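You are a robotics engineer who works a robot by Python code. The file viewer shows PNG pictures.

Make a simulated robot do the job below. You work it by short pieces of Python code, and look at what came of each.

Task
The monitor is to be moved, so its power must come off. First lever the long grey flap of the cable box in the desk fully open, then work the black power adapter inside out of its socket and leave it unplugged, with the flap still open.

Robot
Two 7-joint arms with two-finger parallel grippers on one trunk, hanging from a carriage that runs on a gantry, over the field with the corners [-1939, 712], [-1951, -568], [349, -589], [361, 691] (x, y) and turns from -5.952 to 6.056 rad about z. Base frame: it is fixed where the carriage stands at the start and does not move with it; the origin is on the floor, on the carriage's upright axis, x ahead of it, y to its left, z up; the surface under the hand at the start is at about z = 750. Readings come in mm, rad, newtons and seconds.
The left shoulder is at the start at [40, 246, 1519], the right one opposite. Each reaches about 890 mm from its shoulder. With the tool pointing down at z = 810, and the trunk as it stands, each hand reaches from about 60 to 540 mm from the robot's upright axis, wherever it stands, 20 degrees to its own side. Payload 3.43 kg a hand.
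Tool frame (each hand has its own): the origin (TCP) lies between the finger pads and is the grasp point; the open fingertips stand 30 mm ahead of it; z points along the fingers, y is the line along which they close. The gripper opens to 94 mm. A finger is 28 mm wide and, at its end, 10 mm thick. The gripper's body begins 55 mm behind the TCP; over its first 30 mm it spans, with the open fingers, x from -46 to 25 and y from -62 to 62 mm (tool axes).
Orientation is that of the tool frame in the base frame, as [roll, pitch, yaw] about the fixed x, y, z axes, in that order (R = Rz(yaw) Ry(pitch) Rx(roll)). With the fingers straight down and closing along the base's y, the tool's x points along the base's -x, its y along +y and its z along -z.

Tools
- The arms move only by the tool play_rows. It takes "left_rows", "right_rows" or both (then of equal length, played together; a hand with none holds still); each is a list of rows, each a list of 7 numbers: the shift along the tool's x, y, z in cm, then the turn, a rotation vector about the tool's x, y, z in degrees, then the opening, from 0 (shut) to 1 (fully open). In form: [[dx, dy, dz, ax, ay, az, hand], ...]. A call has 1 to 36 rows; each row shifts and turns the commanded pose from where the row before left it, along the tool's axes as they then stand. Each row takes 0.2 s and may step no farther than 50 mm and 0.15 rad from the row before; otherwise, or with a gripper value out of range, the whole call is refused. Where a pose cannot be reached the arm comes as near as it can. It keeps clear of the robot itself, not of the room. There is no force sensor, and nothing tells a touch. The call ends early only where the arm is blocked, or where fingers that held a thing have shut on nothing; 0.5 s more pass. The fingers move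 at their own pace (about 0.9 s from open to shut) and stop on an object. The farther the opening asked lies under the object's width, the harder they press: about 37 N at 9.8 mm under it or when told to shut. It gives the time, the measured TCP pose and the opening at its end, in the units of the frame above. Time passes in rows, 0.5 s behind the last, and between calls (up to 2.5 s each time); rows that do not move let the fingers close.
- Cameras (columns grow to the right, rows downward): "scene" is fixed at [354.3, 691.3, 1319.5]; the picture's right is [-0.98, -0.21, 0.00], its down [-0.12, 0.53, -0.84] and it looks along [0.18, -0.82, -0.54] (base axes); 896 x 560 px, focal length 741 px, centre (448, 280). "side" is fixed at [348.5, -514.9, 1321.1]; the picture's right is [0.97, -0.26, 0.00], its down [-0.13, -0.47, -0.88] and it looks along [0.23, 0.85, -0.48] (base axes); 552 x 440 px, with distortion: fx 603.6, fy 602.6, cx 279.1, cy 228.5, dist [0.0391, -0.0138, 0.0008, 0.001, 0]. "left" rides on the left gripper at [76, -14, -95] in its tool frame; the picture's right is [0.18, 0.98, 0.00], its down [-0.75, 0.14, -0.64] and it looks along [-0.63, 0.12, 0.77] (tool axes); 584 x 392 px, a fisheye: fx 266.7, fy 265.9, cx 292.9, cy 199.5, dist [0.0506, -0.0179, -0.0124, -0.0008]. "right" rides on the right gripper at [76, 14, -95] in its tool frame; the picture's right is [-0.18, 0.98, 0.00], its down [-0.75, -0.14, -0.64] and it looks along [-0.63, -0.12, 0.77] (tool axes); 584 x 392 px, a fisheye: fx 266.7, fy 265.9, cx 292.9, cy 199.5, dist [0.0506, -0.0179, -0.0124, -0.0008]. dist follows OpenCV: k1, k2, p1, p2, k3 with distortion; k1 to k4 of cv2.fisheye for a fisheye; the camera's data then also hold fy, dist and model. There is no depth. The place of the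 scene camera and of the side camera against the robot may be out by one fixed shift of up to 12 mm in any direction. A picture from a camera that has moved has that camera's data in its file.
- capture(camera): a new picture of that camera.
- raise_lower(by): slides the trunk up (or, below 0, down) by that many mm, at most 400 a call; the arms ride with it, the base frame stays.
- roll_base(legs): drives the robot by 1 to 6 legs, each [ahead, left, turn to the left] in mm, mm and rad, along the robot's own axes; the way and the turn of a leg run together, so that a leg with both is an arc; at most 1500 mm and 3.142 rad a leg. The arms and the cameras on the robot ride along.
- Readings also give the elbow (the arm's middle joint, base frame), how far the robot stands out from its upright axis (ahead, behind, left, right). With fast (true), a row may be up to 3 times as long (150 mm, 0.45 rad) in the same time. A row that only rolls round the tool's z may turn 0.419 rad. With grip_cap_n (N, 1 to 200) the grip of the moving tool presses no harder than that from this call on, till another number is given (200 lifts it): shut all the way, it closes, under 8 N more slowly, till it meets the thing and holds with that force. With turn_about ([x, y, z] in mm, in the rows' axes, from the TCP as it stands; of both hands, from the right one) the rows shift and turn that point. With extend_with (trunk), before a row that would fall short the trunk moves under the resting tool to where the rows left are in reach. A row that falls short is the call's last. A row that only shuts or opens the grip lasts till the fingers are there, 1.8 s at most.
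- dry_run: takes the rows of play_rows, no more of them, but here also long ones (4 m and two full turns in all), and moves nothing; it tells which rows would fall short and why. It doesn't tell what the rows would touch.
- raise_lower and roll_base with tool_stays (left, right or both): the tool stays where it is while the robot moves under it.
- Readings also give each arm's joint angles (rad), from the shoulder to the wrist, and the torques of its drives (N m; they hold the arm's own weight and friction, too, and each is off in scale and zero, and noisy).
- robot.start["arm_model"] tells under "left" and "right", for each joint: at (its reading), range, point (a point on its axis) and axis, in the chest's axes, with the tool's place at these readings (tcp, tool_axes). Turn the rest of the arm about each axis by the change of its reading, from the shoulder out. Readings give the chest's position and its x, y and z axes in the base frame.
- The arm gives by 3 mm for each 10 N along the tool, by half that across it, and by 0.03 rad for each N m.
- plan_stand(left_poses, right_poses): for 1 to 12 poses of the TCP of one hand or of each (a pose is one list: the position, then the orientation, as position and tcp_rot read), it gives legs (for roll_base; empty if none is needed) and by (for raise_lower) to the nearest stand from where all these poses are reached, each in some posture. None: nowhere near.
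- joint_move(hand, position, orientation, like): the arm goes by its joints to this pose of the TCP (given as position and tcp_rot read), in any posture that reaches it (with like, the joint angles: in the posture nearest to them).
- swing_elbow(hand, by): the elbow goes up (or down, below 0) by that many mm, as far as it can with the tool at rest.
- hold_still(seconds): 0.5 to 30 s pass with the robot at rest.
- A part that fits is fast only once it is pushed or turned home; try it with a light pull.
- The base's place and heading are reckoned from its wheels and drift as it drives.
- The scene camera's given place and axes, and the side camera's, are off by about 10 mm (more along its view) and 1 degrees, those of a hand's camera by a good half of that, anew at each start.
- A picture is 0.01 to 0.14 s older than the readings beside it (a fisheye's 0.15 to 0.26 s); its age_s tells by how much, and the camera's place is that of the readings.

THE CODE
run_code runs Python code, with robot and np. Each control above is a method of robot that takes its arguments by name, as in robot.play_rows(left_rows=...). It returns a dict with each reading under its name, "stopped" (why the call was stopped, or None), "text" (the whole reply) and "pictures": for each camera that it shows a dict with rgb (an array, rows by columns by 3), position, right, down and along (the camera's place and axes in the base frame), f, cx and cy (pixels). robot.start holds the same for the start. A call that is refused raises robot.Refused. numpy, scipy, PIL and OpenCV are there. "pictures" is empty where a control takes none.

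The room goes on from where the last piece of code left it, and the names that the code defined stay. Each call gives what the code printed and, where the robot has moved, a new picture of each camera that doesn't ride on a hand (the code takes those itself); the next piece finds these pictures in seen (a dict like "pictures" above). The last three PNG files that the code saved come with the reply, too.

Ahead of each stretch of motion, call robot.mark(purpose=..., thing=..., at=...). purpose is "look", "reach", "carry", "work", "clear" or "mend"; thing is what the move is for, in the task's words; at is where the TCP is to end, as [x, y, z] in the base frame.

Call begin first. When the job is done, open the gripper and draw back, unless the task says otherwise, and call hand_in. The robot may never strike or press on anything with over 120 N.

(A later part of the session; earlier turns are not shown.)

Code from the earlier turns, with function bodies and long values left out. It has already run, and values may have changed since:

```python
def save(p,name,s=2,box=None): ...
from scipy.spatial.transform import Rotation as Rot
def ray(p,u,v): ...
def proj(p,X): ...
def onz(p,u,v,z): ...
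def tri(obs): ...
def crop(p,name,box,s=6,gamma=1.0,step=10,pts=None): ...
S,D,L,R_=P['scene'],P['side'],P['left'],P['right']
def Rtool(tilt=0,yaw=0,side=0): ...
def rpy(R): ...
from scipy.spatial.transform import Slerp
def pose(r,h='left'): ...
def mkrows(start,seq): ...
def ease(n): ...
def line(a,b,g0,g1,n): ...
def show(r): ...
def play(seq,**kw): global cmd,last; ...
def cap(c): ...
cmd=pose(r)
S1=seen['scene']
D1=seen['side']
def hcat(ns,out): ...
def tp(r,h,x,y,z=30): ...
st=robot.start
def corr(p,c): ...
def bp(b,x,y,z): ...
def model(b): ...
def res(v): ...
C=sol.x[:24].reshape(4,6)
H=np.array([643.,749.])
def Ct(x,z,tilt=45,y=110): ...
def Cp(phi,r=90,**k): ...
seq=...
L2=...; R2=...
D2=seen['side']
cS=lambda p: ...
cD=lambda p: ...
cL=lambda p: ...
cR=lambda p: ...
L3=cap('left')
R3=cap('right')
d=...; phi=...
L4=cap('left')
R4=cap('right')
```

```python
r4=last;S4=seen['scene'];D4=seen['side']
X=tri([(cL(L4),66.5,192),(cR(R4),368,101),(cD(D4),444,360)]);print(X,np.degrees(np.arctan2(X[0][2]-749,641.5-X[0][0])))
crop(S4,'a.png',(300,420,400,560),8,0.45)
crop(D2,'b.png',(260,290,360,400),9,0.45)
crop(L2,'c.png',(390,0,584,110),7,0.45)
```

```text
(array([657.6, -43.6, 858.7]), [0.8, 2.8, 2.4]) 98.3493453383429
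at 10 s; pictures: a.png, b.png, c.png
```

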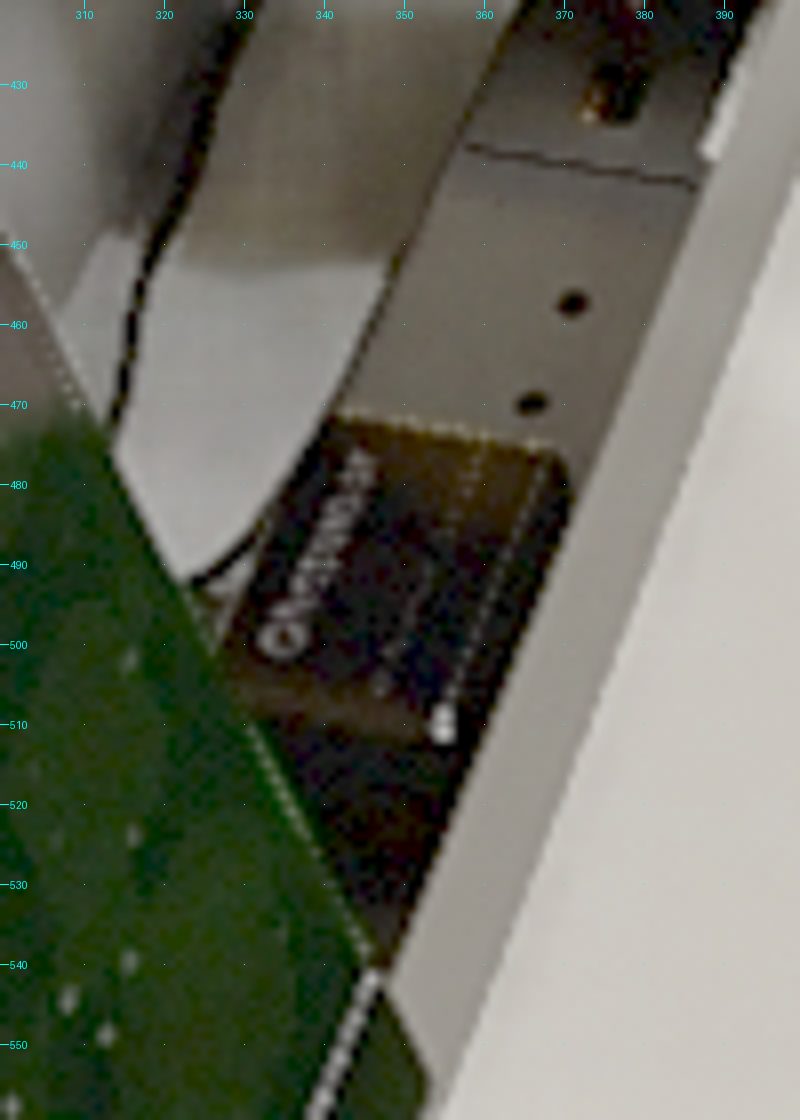

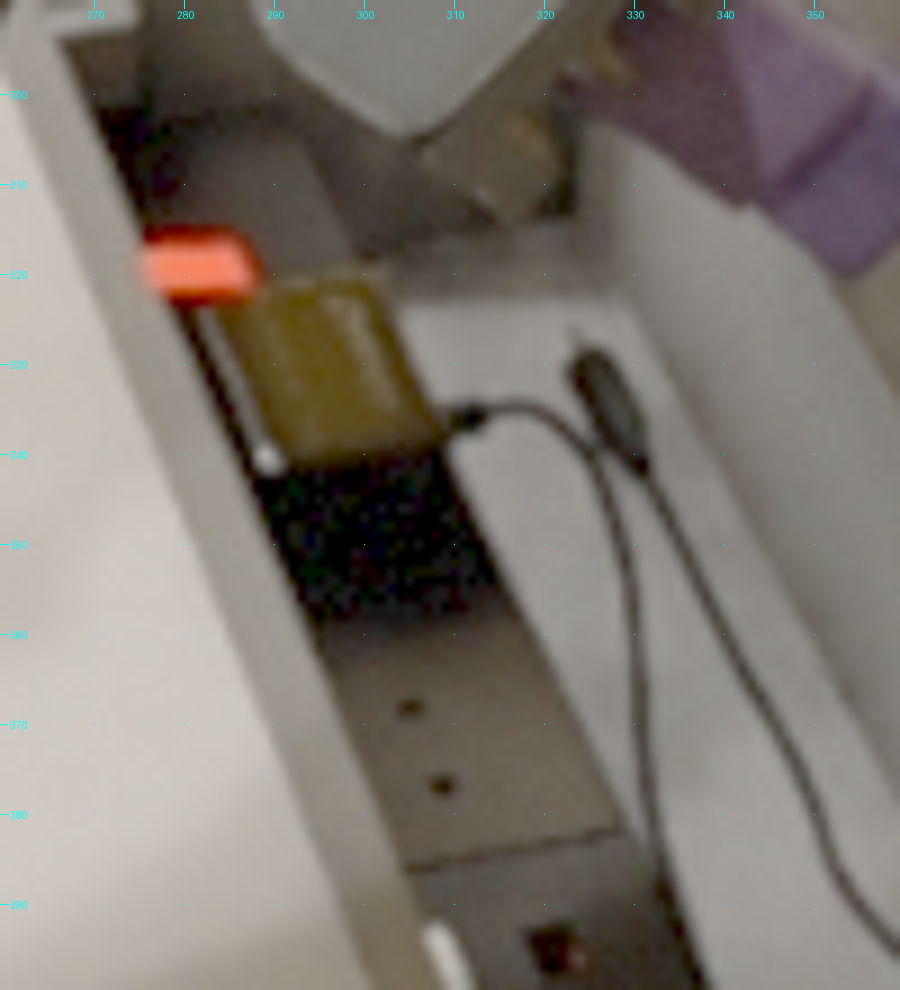

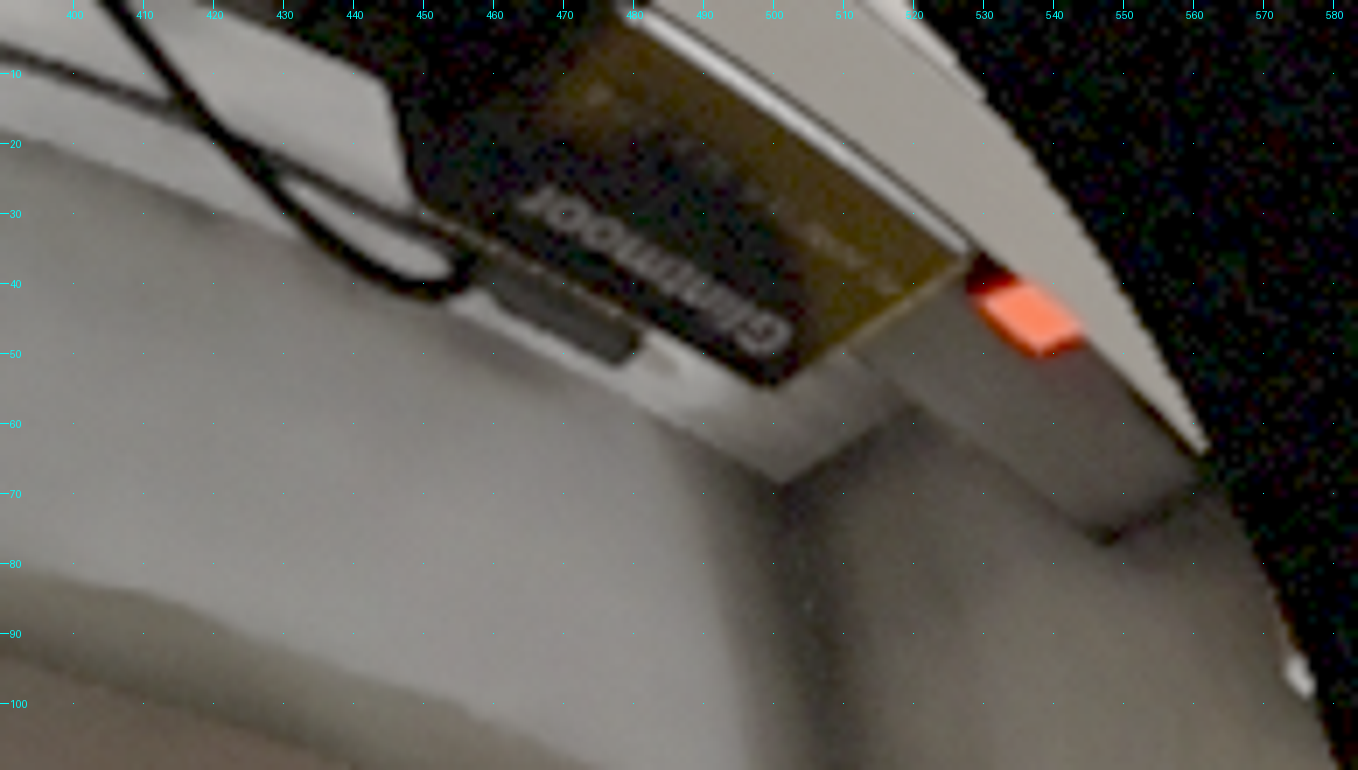

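```python
s,d_,l=cS(S4),cD(D2),cL(L2);rr=cR(R2)
for k,o in {'top far -y':[(s,340.3,470.8),(d_,309.3,338.5),(l,449,28)],
'top near -y':[(s,369.5,475.5),(d_,288.5,341.5),(l,476,0)],
'top near +y':[(s,355.5,512),(d_,281.5,323),(l,529,36)],
'top far +y':[(d_,302,320),(l,499,55.5)],
'hole1':[(s,371,457.3),(d_,308.6,376.8),(rr,438.7,11)],'hole2':[(s,366,469.8),(d_,305,368.2),(rr,447.7,11.7)],
'seam far':[(s,357.3,437.7),(d_,329,381.7)],
'red far +y':[(d_,285.5,316),(l,538,50)],'red far -y':[(d_,288,321),(l,529,43.5)],
'strip end':[(d_,291,301.5),(l,547.5,77)],
'floor corner':[(d_,323.5,313.5),(l,501,68.5)],
'dc plug':[(d_,324.5,329),(l,480,49.5)],
}.items(): print(k,tri(o))
print('monitor top',tri([(s,178,213),(cL(L),314,272)]),tri([(cD(D),238,230),(cL(L),314,183)]))
for y in (362,):
    o,dd=ray(s,183,213);print(o+dd*(y-o[1])/dd[1])
```

```text
top far -y (array([575. , 185.9, 729.5]), [0.1, 1.0, 0.9])
top near -y (array([543.1, 185.8, 730.2]), [0.5, 1.7, 1.9])
top near +y (array([543.5, 233.8, 729.6]), [0.6, 0.4, 1.0])
top far +y (array([577.6, 235. , 727.6]), [0.4, 0.4])
hole1 (array([558. , 135.5, 700.8]), [0.4, 0.4, 0.3])
hole2 (array([558.2, 154.3, 700.8]), [0.2, 0.3, 0.2])
seam far (array([581.5, 113.1, 704.9]), [0.1, 0.1])
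red far +y (array([561.3, 275.9, 709. ]), [0.1, 0.1])
red far -y (array([562.5, 264.5, 707.5]), [0.8, 0.8])
strip end (array([584.2, 324.7, 701.3]), [1.0, 1.0])
floor corner (array([645.7, 326.2, 661.5]), [0.6, 0.6])
dc plug (array([631. , 276.7, 667.2]), [0.9, 0.9])
monitor top (array([ 546.9,  341.8, 1044.9]), [83.2, 83.2]) (array([501.9, 357. , 837.6]), [1.6, 1.6])
[ 575.45538345  362.         1127.46601952]
at 10 s; pictures: none, as the robot has not moved
```

```python
crop(S,'a.png',(430,130,730,450),3.5,0.5,step=20)
p0,R0=pose(st)
def ony(p,u,v,y):
    o,d=ray(p,u,v);return o+d*(y-o[1])/d[1]
for n,(u,v,y) in {'box top':(446,228,325),'box bot':(446,273,325),'box top far':(454,205,293),'cam low':(686,227,308),'cam back':(711,203,300),'cam front':(655,197,300),'cam top':(686,169,282)}.items():
    print(n,(R0.T@(ony(cS(S),u,v,y)-p0)).round())
print('cam cube at 45',tri([(cS(S1),565,379),(cD(D1),165,358)]), ony(cS(S1),565,393,108),ony(cD(D1),166,369,82))
print('green',[onz(cD(D),u,v,750).round() for u,v in [(52,389),(201,363)]],tri([(cS(S),511,448),(cD(D),200,350),(cL(L),177,75)]))
```

```text
box top [-45.  16. -94.]
box bot [-45.  16. -63.]
box top far [-47. -16. -93.]
cam low [  90.   -1. -101.]
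cam back [ 102.   -9. -114.]
cam front [  71.   -9. -114.]
cam top [  87.  -27. -125.]
cam cube at 45 (array([355.3,  94. , 817.7]), [1.0, 1.0]) [352.68686209 108.         811.03526546] [355.6802294   82.         810.30986406]
green [array([207., 155., 750.]), array([405., 151., 750.])] (array([403. , 154.2, 770. ]), [3.1, 2.3, 1.2])
at 10 s; pictures: a.png
```

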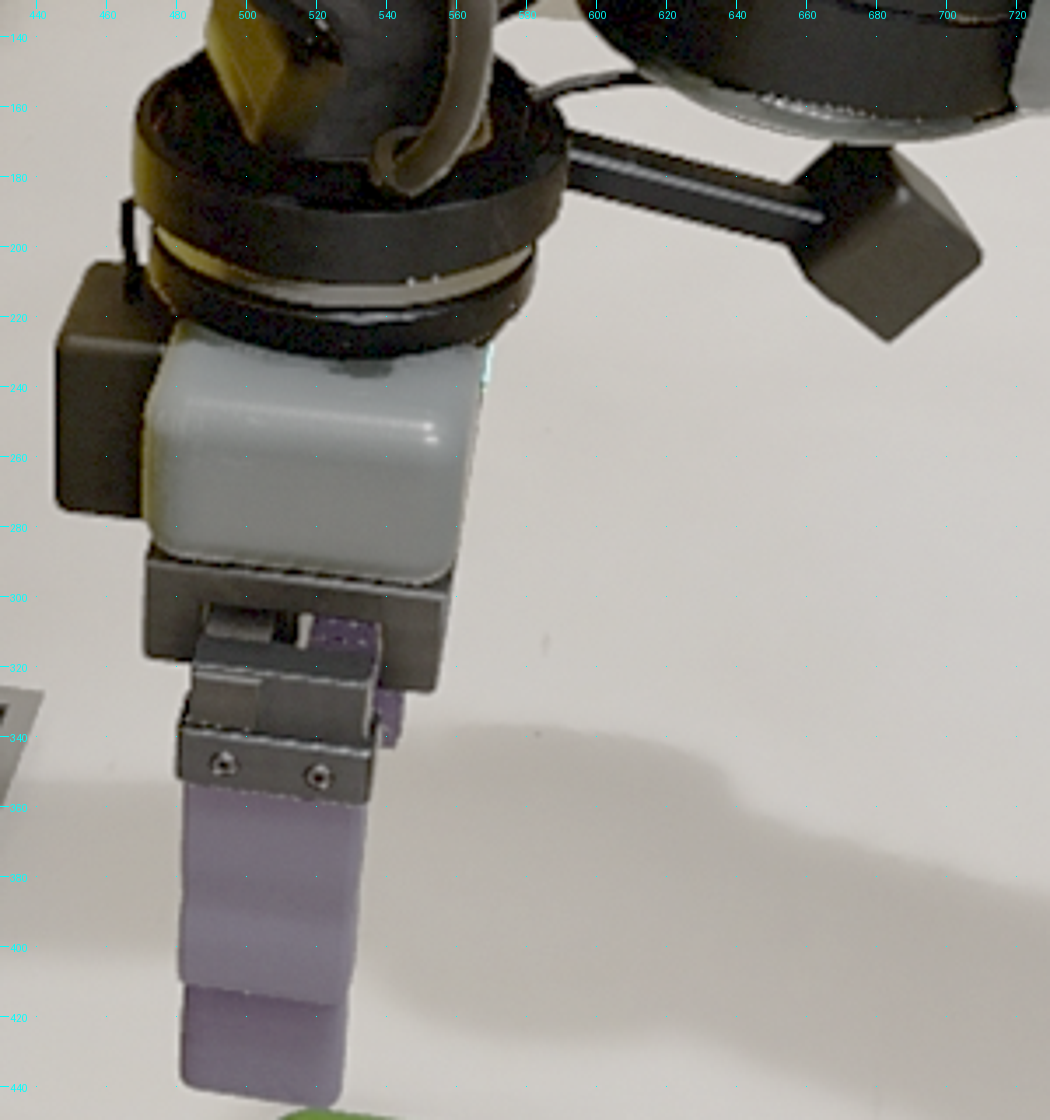

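```python
RG=Rtool(-10,-0.4)
def bez(ps,s):
    ps=[np.array(p,float) for p in ps]
    while len(ps)>1: ps=[a*(1-s)+b*s for a,b in zip(ps,ps[1:])]
    return ps[0]
def curve(ps,Ra,Rb,g0,g1,n,rs=lambda s:s):
    sl=Slerp([0,1],Rot.from_matrix([Ra,Rb]))
    return [(bez(ps,s),sl(float(np.clip(rs(s),0,1))).as_matrix(),float(np.clip(g0+(g1-g0)*np.clip((s-.12)/.7,0,1),0,1))) for s in ease(n)]
seq=curve([cmd[0],[585,125,875],[563.4,210,900]],cmd[1],RG,0,0.68,11)
d=robot.dry_run(left_rows=mkrows(cmd,seq)); print(d['text'])
if 'every row' in d['text']:
    robot.mark(purpose='reach',thing='black power adapter',at=[563.4,210,738])
    r5=play(seq)
    L5=cap('left'); R5=cap('right'); crop(R5,'r.png',(320,0,584,140),5,0.7)
    box=[[x,y,z] for x in (543,576) for y in (186,234) for z in (729.5,)]
    crop(L5,'l.png',(100,0,500,260),3.5,0.55,step=20,pts=proj(cL(L5),box))
```

```text
every row is in reach
{'stopped': None, 'clock': 12.8, 'left_position': [563.4, 209.6, 898.6], 'left_tcp_rot': [-3.141, -0.174, 3.138], 'left_gripper_width': 64.2, 'left_joint angles': [0.599, -0.068, -0.045, 0.724, 0.227, -1.497, -0.15], 'left_joint torques': [19.01, -1.87, -0.71, 8.87, 0.16, -0.08, -0.01], 'left_elbow': [255.6, 222.1, 1205.3], 'right_position': [619.2, -134.9, 1078.6], 'right_elbow': [266.0, -204.0, 1216.7], 'chest position': [-0.1, 0.4, 1466.5]}
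err [ 0.  -0.4 -1.4] [-0.03 -0.03  0.2 ]
at 13 s; pictures: scene, side, r.png, l.png
```

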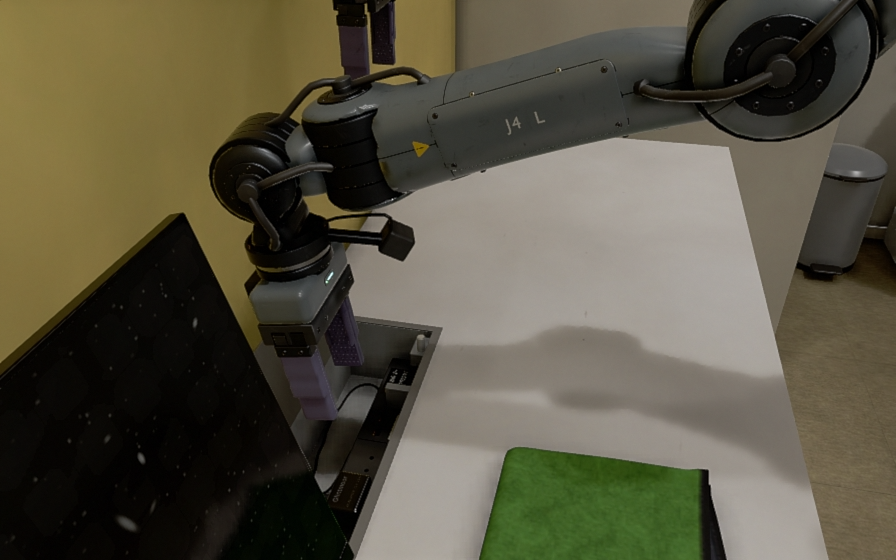

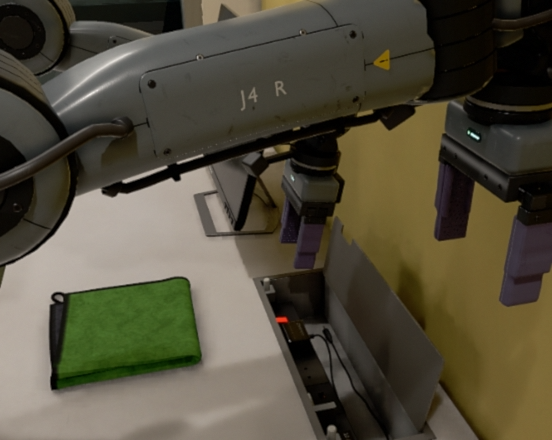

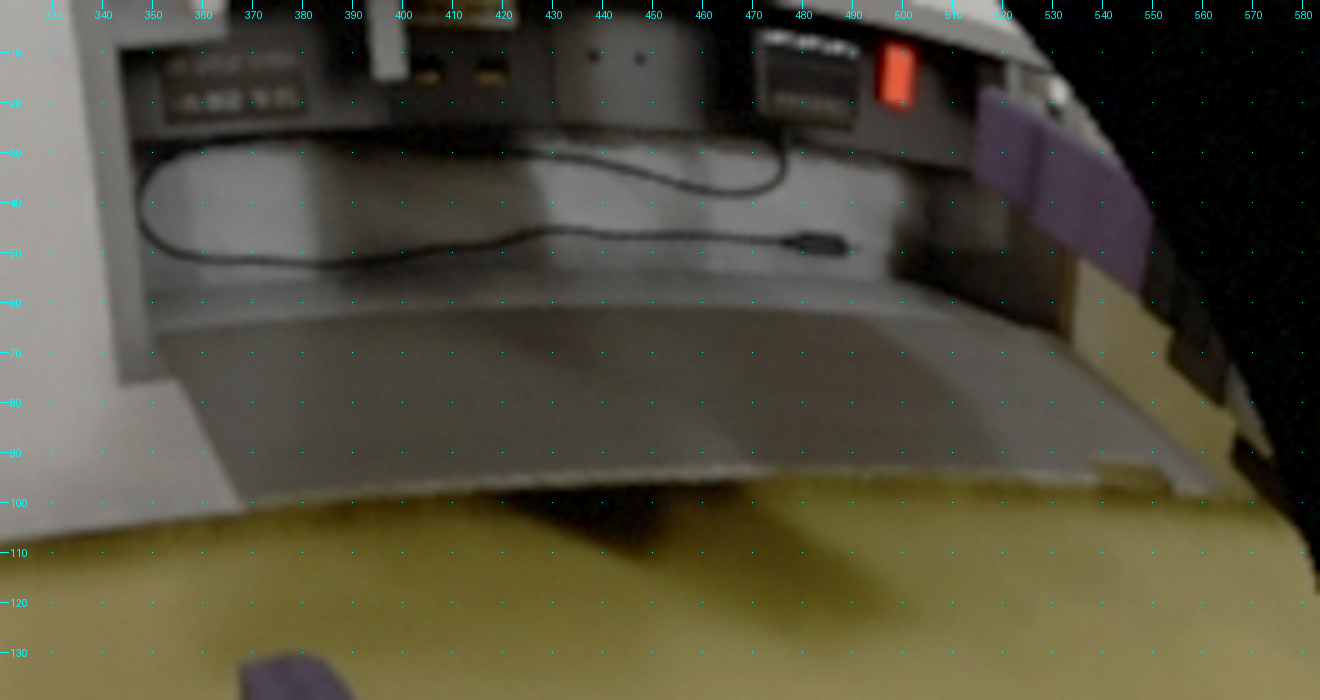

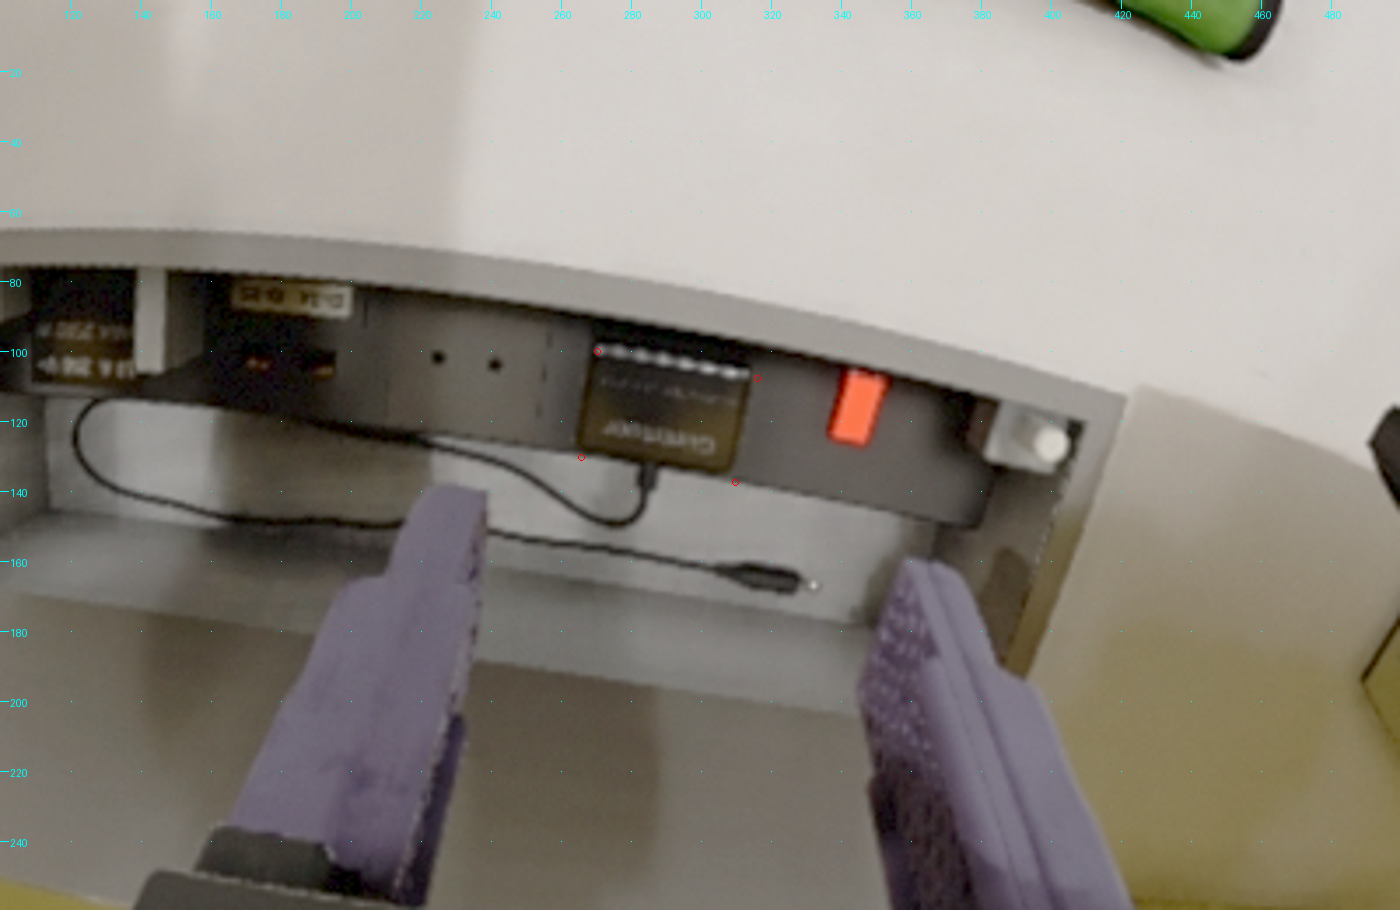

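```python
r6=robot.raise_lower(by=-125); show(r6); last=r6
L6=cap('left')
crop(L6,'l.png',(170,60,430,240),5.5,0.5,step=10,pts=proj(cL(L6),box))
```

```text
{'stopped': None, 'clock': 14.9, 'left_position': [563.0, 210.4, 773.8], 'left_tcp_rot': [-3.141, -0.174, 3.138], 'left_gripper_width': 64.2, 'left_joint angles': [0.595, -0.066, -0.047, 0.731, 0.225, -1.501, -0.147], 'left_joint torques': [18.95, -0.96, -0.1, 8.68, -0.05, -0.07, 0.04], 'left_elbow': [252.3, 222.9, 1077.8], 'right_position': [620.0, -136.1, 953.0], 'right_elbow': [267.7, -205.3, 1091.9], 'chest position': [-0.3, -0.7, 1340.1]}
at 15 s; pictures: scene, side, l.png
```

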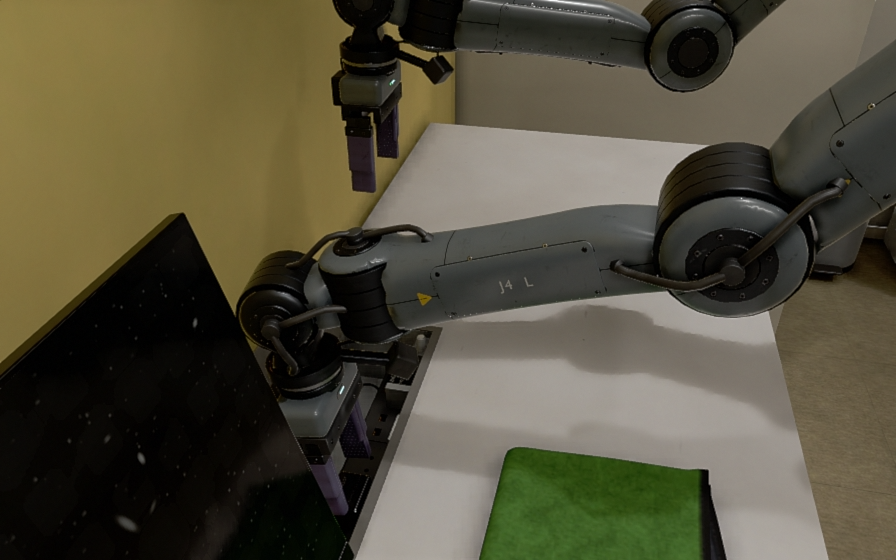

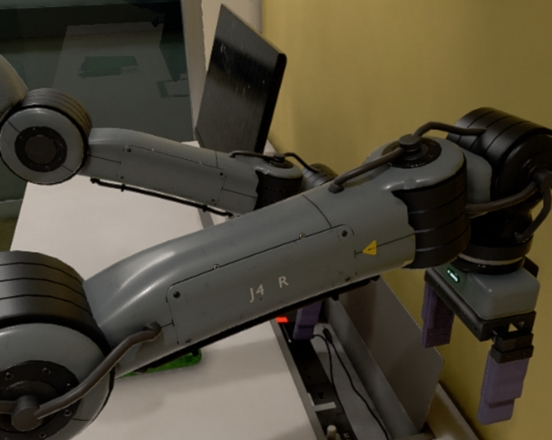

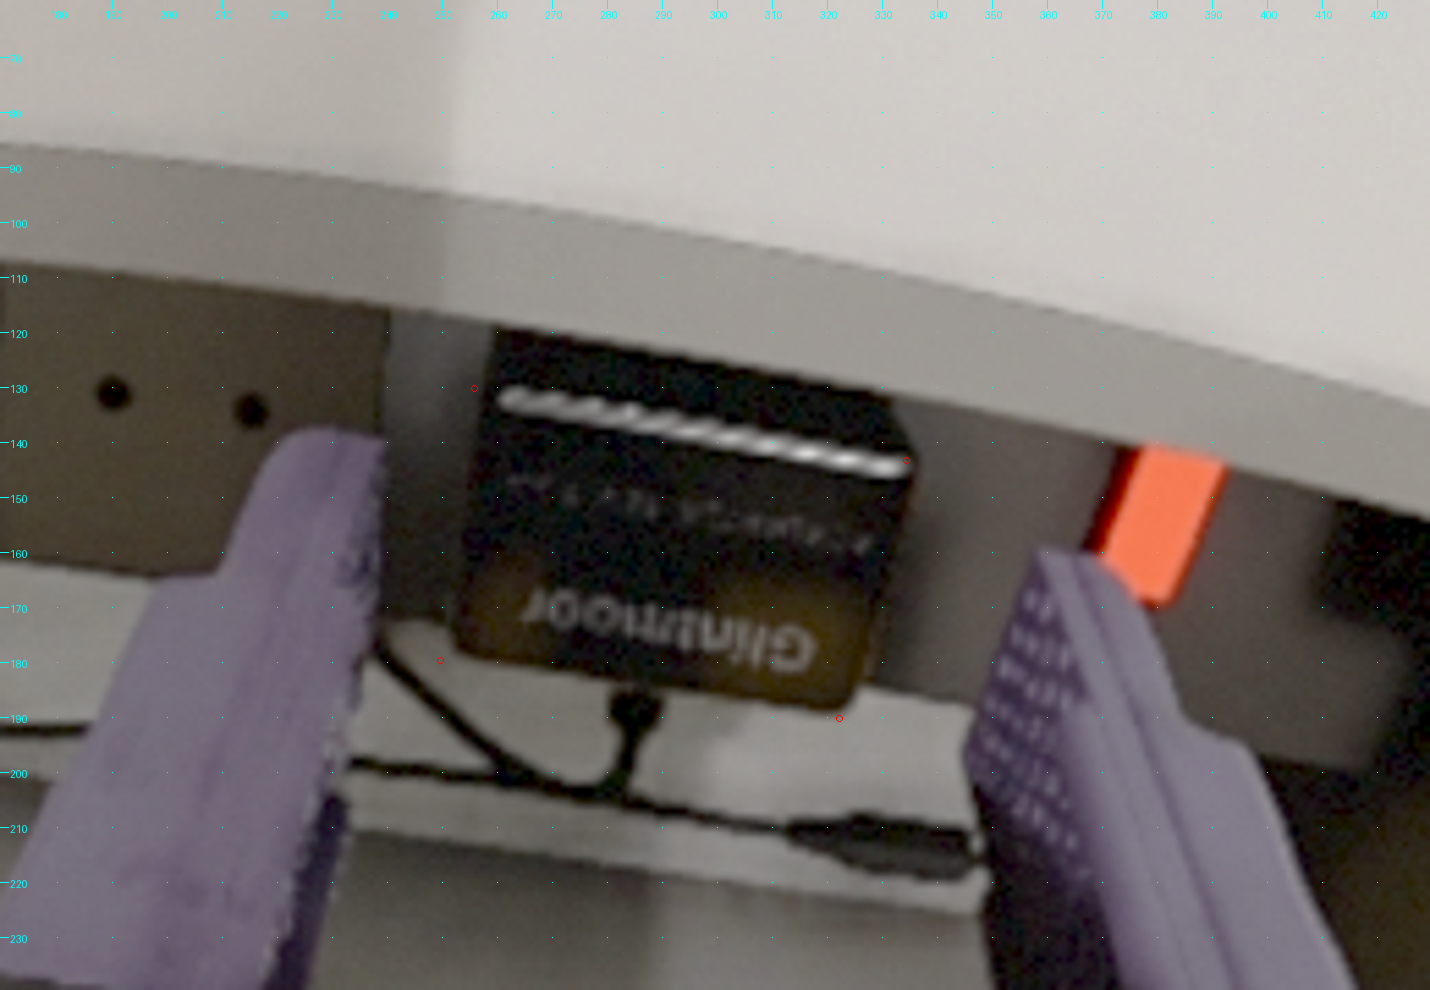

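```python
r7=robot.raise_lower(by=-36); show(r7); last=r7
cmd=pose(r7)
L7=cap('left')
if r7['stopped'] is None and abs(cmd[0][2]-738)<3:
    r8=play([(cmd[0],cmd[1],0)])
L8=cap('left')
crop(L7,'c1.png',(190,100,420,260),3.5,0.5,step=20);crop(L8,'c2.png',(190,100,420,260),3.5,0.5,step=20);hcat(['c1.png','c2.png'],'l.png')
```

```text
{'stopped': None, 'clock': 15.9, 'left_position': [563.4, 210.8, 739.9], 'left_tcp_rot': [-3.141, -0.174, 3.138], 'left_gripper_width': 64.2, 'left_joint angles': [0.597, -0.068, -0.047, 0.728, 0.23, -1.501, -0.152], 'left_joint torques': [18.92, -1.4, -0.1, 9.1, -0.04, -0.12, 0.02], 'left_elbow': [256.9, 220.8, 1040.1], 'right_position': [620.3, -134.7, 917.0], 'right_elbow': [265.5, -200.3, 1054.3], 'chest position': [0.0, -1.5, 1305.6]}
{'stopped': None, 'clock': 17.2, 'left_position': [564.3, 209.4, 739.6], 'left_tcp_rot': [-3.139, -0.175, 3.133], 'left_gripper_width': 49.3, 'left_joint angles': [0.599, -0.068, -0.045, 0.728, 0.227, -1.501, -0.155], 'left_joint torques': [17.94, 0.19, -0.05, 8.28, 0.21, 0.15, -0.06], 'left_elbow': [256.9, 220.8, 1040.1], 'right_position': [619.8, -136.8, 916.0], 'right_elbow': [265.5, -200.3, 1054.3], 'chest position': [-0.3, -1.7, 1305.6]}
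err [ 0.9 -1.4 -0.3] [-0.11  0.06 -0.27]
at 17 s; pictures: scene, side, l.png
```

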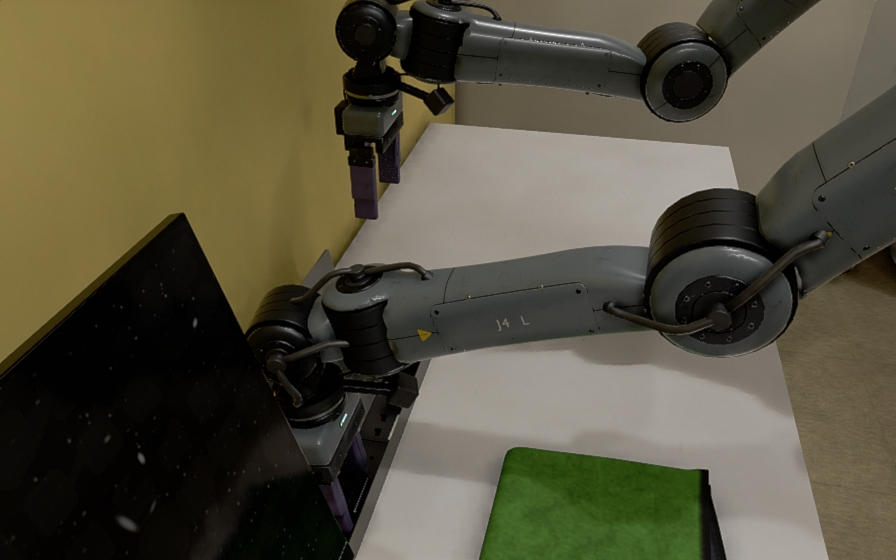

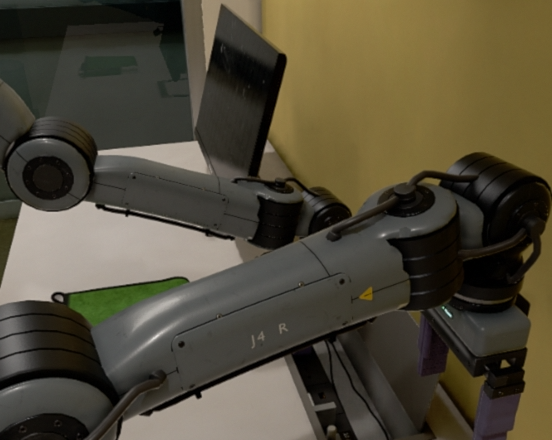

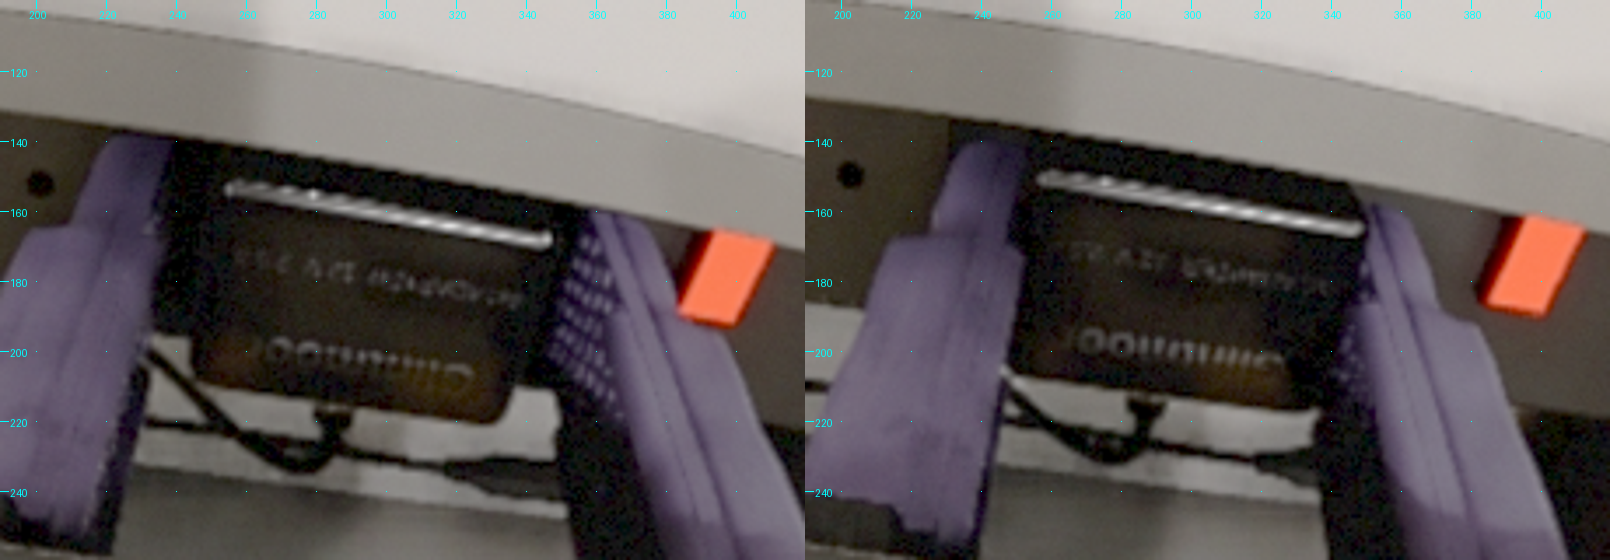

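```python
G0=(cmd[0].copy(),cmd[1].copy()); PV=np.array([559.,210.3,701.])
def rock(up,ax,ay=0,dy=-0.7):
    Q=Rot.from_rotvec([ax,ay,0],degrees=True).as_matrix()
    return (PV+Q@(G0[0]-PV)+[0,dy,up],Q@G0[1],0)
n=12
seq=[rock(9*(i+1)/n,2.7*np.sin(2*np.pi*(i+1)/6)) for i in range(n)]
d=robot.dry_run(left_rows=mkrows(cmd,seq)); print(d['text'])
if 'every row' in d['text']:
    robot.mark(purpose='work',thing='black power adapter',at=(G0[0]+[0,0,30]).tolist())
    r9=play(seq)
    L9=cap('left')
    crop(L8,'c1.png',(190,100,420,260),3.5,0.5,step=20);crop(L9,'c2.png',(190,100,420,260),3.5,0.5,step=20);hcat(['c1.png','c2.png'],'l.png')
```

```text
every row is in reach
{'stopped': None, 'clock': 19.9, 'left_position': [563.8, 207.9, 741.8], 'left_tcp_rot': [3.141, -0.166, 3.13], 'left_gripper_width': 49.3, 'left_joint angles': [0.581, -0.066, -0.056, 0.764, 0.232, -1.511, -0.154], 'left_joint torques': [22.39, -2.79, -0.46, 12.01, 0.01, -1.95, -0.05], 'left_elbow': [250.1, 218.0, 1038.6], 'right_position': [620.2, -137.2, 916.4], 'right_elbow': [265.5, -200.3, 1054.3], 'chest position': [-0.3, -1.9, 1305.4]}
err [ 0.4 -2.2 -7.1] [ 0.06 -0.46 -0.47]
at 20 s; pictures: scene, side, l.png
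```

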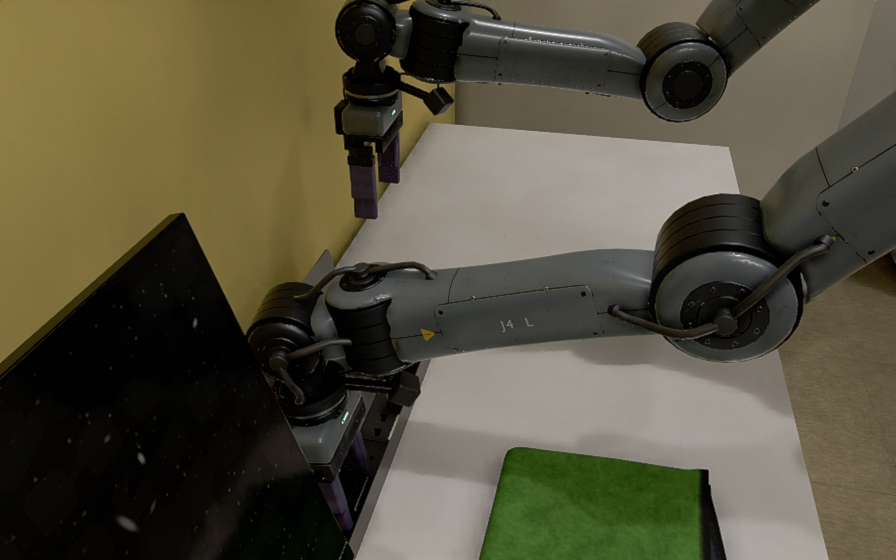

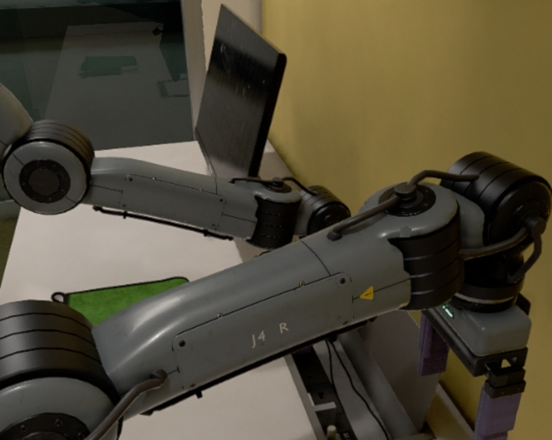

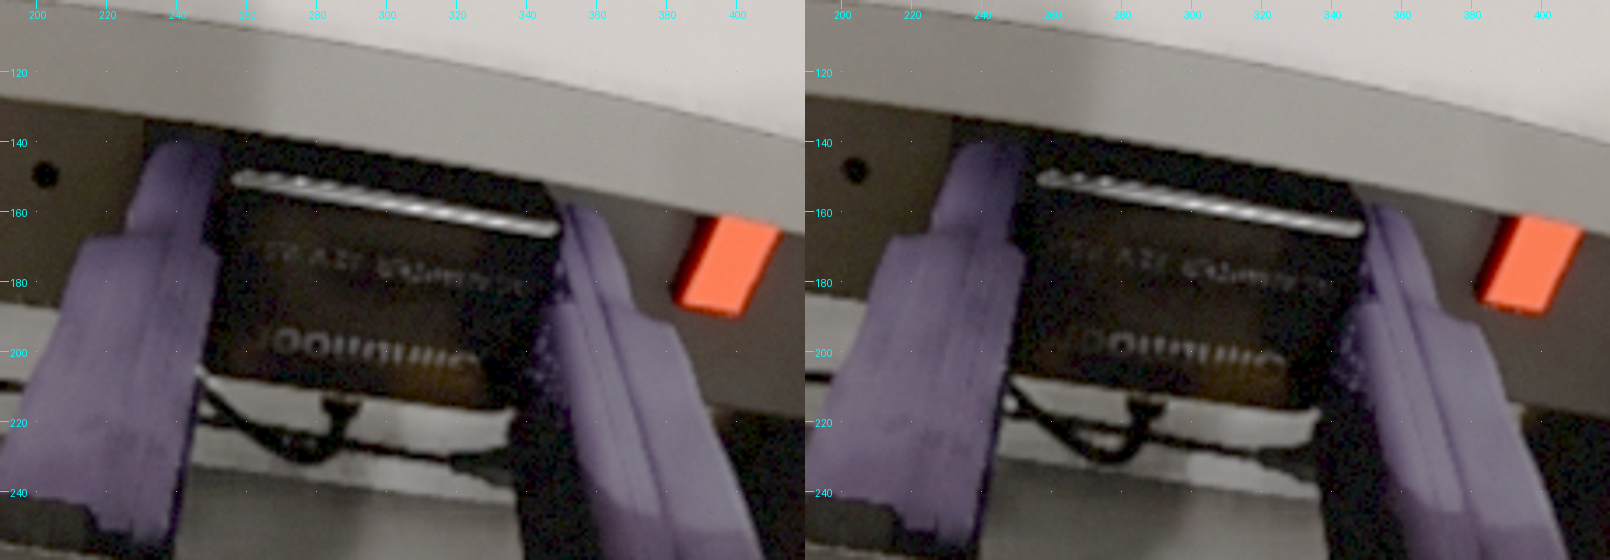

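```python
def force(r):
    t=np.array(r['left_joint torques'])-np.array(r7['left_joint torques'])
    A=np.array([[.595,.52],[.33,.31],[.22,-.037]]);w=np.array([1,1.5,5])
    return np.linalg.lstsq(A*w[:,None],t[[0,3,5]]*w,rcond=None)[0].round(1)
def rockseq(u0,u1,dx0,dx1,n=12,amp=3.2,per=6):
    out=[]
    for i in range(n):
        f=(i+1)/n;p,R,g=rock(u0+(u1-u0)*f,amp*np.sin(2*np.pi*(i+1)/per));out.append((p+[dx0+(dx1-dx0)*f,0,0],R,g))
    return out
r10=play(rockseq(9,18,0,2)); print(force(r10))
L10=cap('left')
crop(L8,'c1.png',(190,100,420,260),3.5,0.5,step=20);crop(L10,'c2.png',(190,100,420,260),3.5,0.5,step=20);hcat(['c1.png','c2.png'],'l.png')
```

```text
{'stopped': None, 'clock': 22.9, 'left_position': [565.2, 208.4, 755.3], 'left_tcp_rot': [3.138, -0.173, 3.133], 'left_gripper_width': 49.2, 'left_joint angles': [0.576, -0.061, -0.07, 0.813, 0.237, -1.564, -0.152], 'left_joint torques': [19.5, -1.8, 0.13, 9.4, -0.05, -0.23, -0.06], 'left_elbow': [252.0, 218.8, 1037.5], 'right_position': [620.3, -136.6, 916.1], 'right_elbow': [265.5, -200.3, 1054.3], 'chest position': [-0.3, -1.5, 1305.5]}
err [-0.2 -1.7 -2.6] [ 0.24 -0.06 -0.33]
[-0.3  1.4]
at 23 s; pictures: scene, side, l.png
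```

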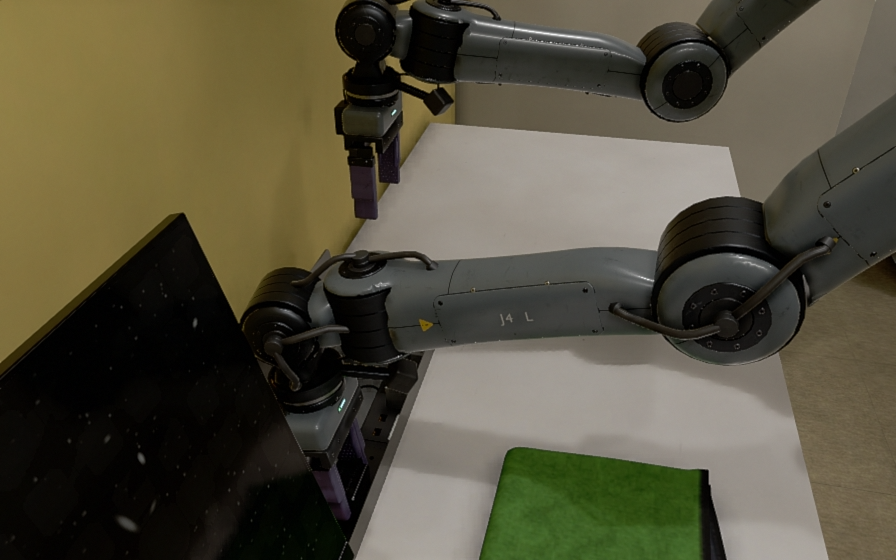

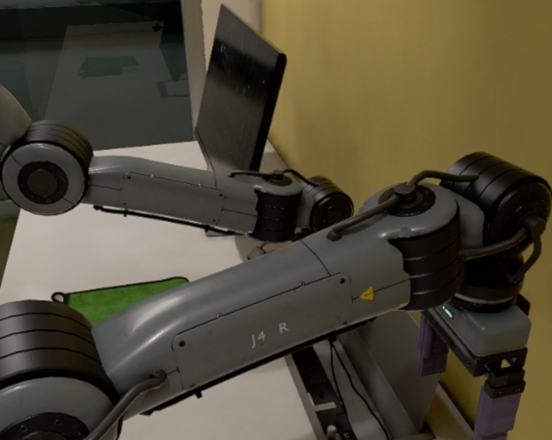

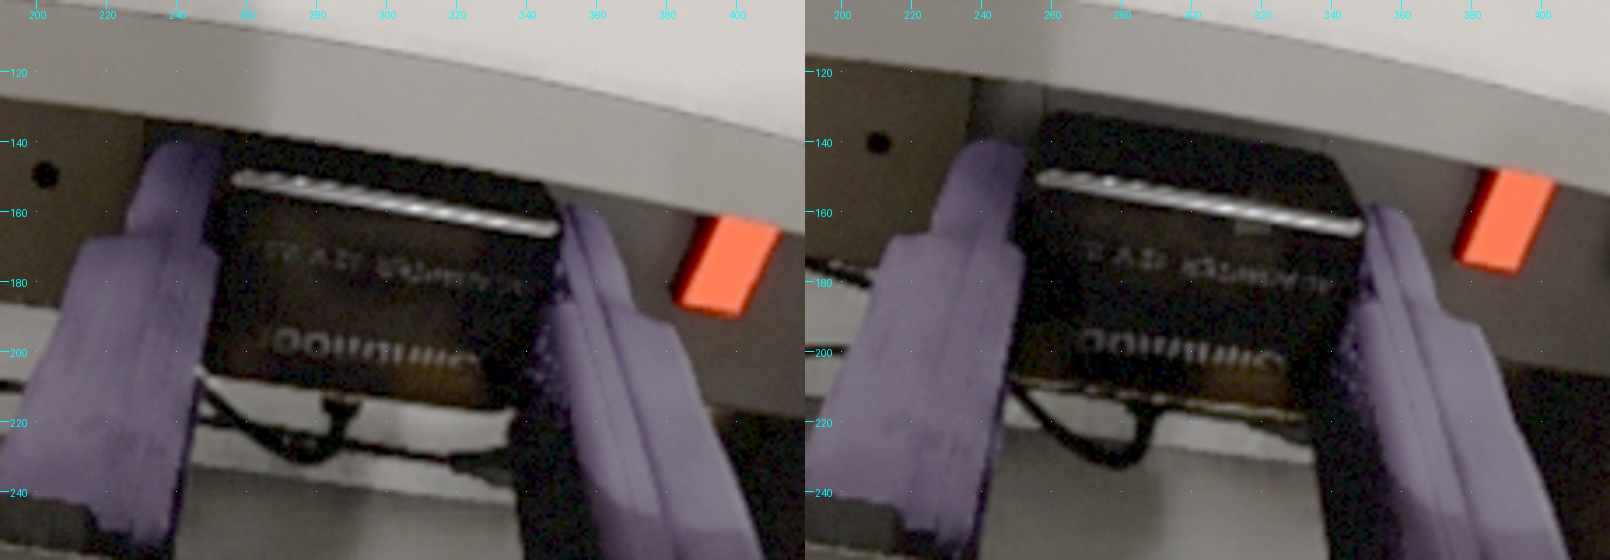

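```python
AO=np.array([0.2,0,24.8])
def At(a,R,g=0): return (np.array(a,float)-R@AO,R,g)
a0=cmd[0]+cmd[1]@AO; print(a0)
seq=[At(a0+[0,0,u],cmd[1]) for u in (3,9,19,33,48)]
RP=Rtool(55,0)
sl=Slerp([0,1],Rot.from_matrix([cmd[1],RP]))
ss=[.09,.19,.3,.41,.52,.63,.73,.82,.9,.96,1]
cp=[a0+[0,0,48],a0+[0,0,105],[472,85,840],[470,85,792]]
seq+=[At(bez(cp,s),sl(s).as_matrix()) for s in ss]
for p,R,g in seq: print((p+R@AO).round(),'pin',(p+R@(AO+RG.T@[0,0,-34])).round(),'cam',(p+R@[102,-9,-114]).round())
d=robot.dry_run(left_rows=mkrows(cmd,seq+[At([470,85,772],RP)])); print(d['text'])
if 'every row' in d['text']:
    robot.mark(purpose='carry',thing='black power adapter',at=At([470,85,772],RP)[0].tolist())
    r11=play(seq)
    L11=cap('left'); save(L11,'l.png',2); S11=cap('scene'); crop(S11,'s.png',(310,310,650,520),4.5,0.6,step=20)
```

```text
[560.90953846 210.10143484 733.50910512]
[561. 210. 737.] pin [561. 210. 703.] cam [485. 201. 891.]
[561. 210. 743.] pin [561. 210. 709.] cam [485. 201. 897.]
[561. 210. 753.] pin [561. 210. 719.] cam [485. 201. 907.]
[561. 210. 767.] pin [561. 210. 733.] cam [485. 201. 921.]
[561. 210. 782.] pin [561. 210. 748.] cam [485. 201. 936.]
[559. 207. 796.] pin [562. 207. 762.] cam [467. 199. 941.]
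[552. 198. 808.] pin [560. 198. 775.] cam [445. 190. 942.]
[542. 183. 818.] pin [553. 183. 786.] cam [418. 174. 938.]
[528. 164. 824.] pin [543. 164. 794.] cam [391. 156. 928.]
[514. 144. 826.] pin [532. 144. 798.] cam [364. 135. 912.]
[499. 124. 825.] pin [521. 124. 799.] cam [340. 115. 891.]
[487. 107. 820.] pin [512. 107. 797.] cam [322.  99. 868.]
[479.  96. 813.] pin [506.  96. 793.] cam [309.  87. 844.]
[473.  89. 805.] pin [502.  88. 787.] cam [302.  80. 821.]
[471.  86. 798.] pin [501.  86. 782.] cam [299.  77. 802.]
[470.  85. 792.] pin [501.  85. 778.] cam [298.  76. 788.]
every row is in reach
{'stopped': None, 'clock': 26.5, 'left_position': [448.1, 85.6, 805.3], 'left_tcp_rot': [3.14, 0.958, 3.133], 'left_gripper_width': 49.2, 'left_joint angles': [-0.079, 0.246, -0.859, 1.719, 0.778, -0.623, 0.162], 'left_joint torques': [6.53, -2.84, 1.14, 10.14, 0.48, 1.05, -0.03], 'left_elbow': [33.9, 306.9, 968.3], 'right_position': [620.3, -136.5, 916.1], 'right_elbow': [265.5, -200.3, 1054.3], 'chest position': [-0.3, -1.4, 1305.2]}
err [-1.7  0.6 -1.1] [ 0.05  0.11 -0.42]
at 26 s; pictures: scene, side, l.png, s.png
```

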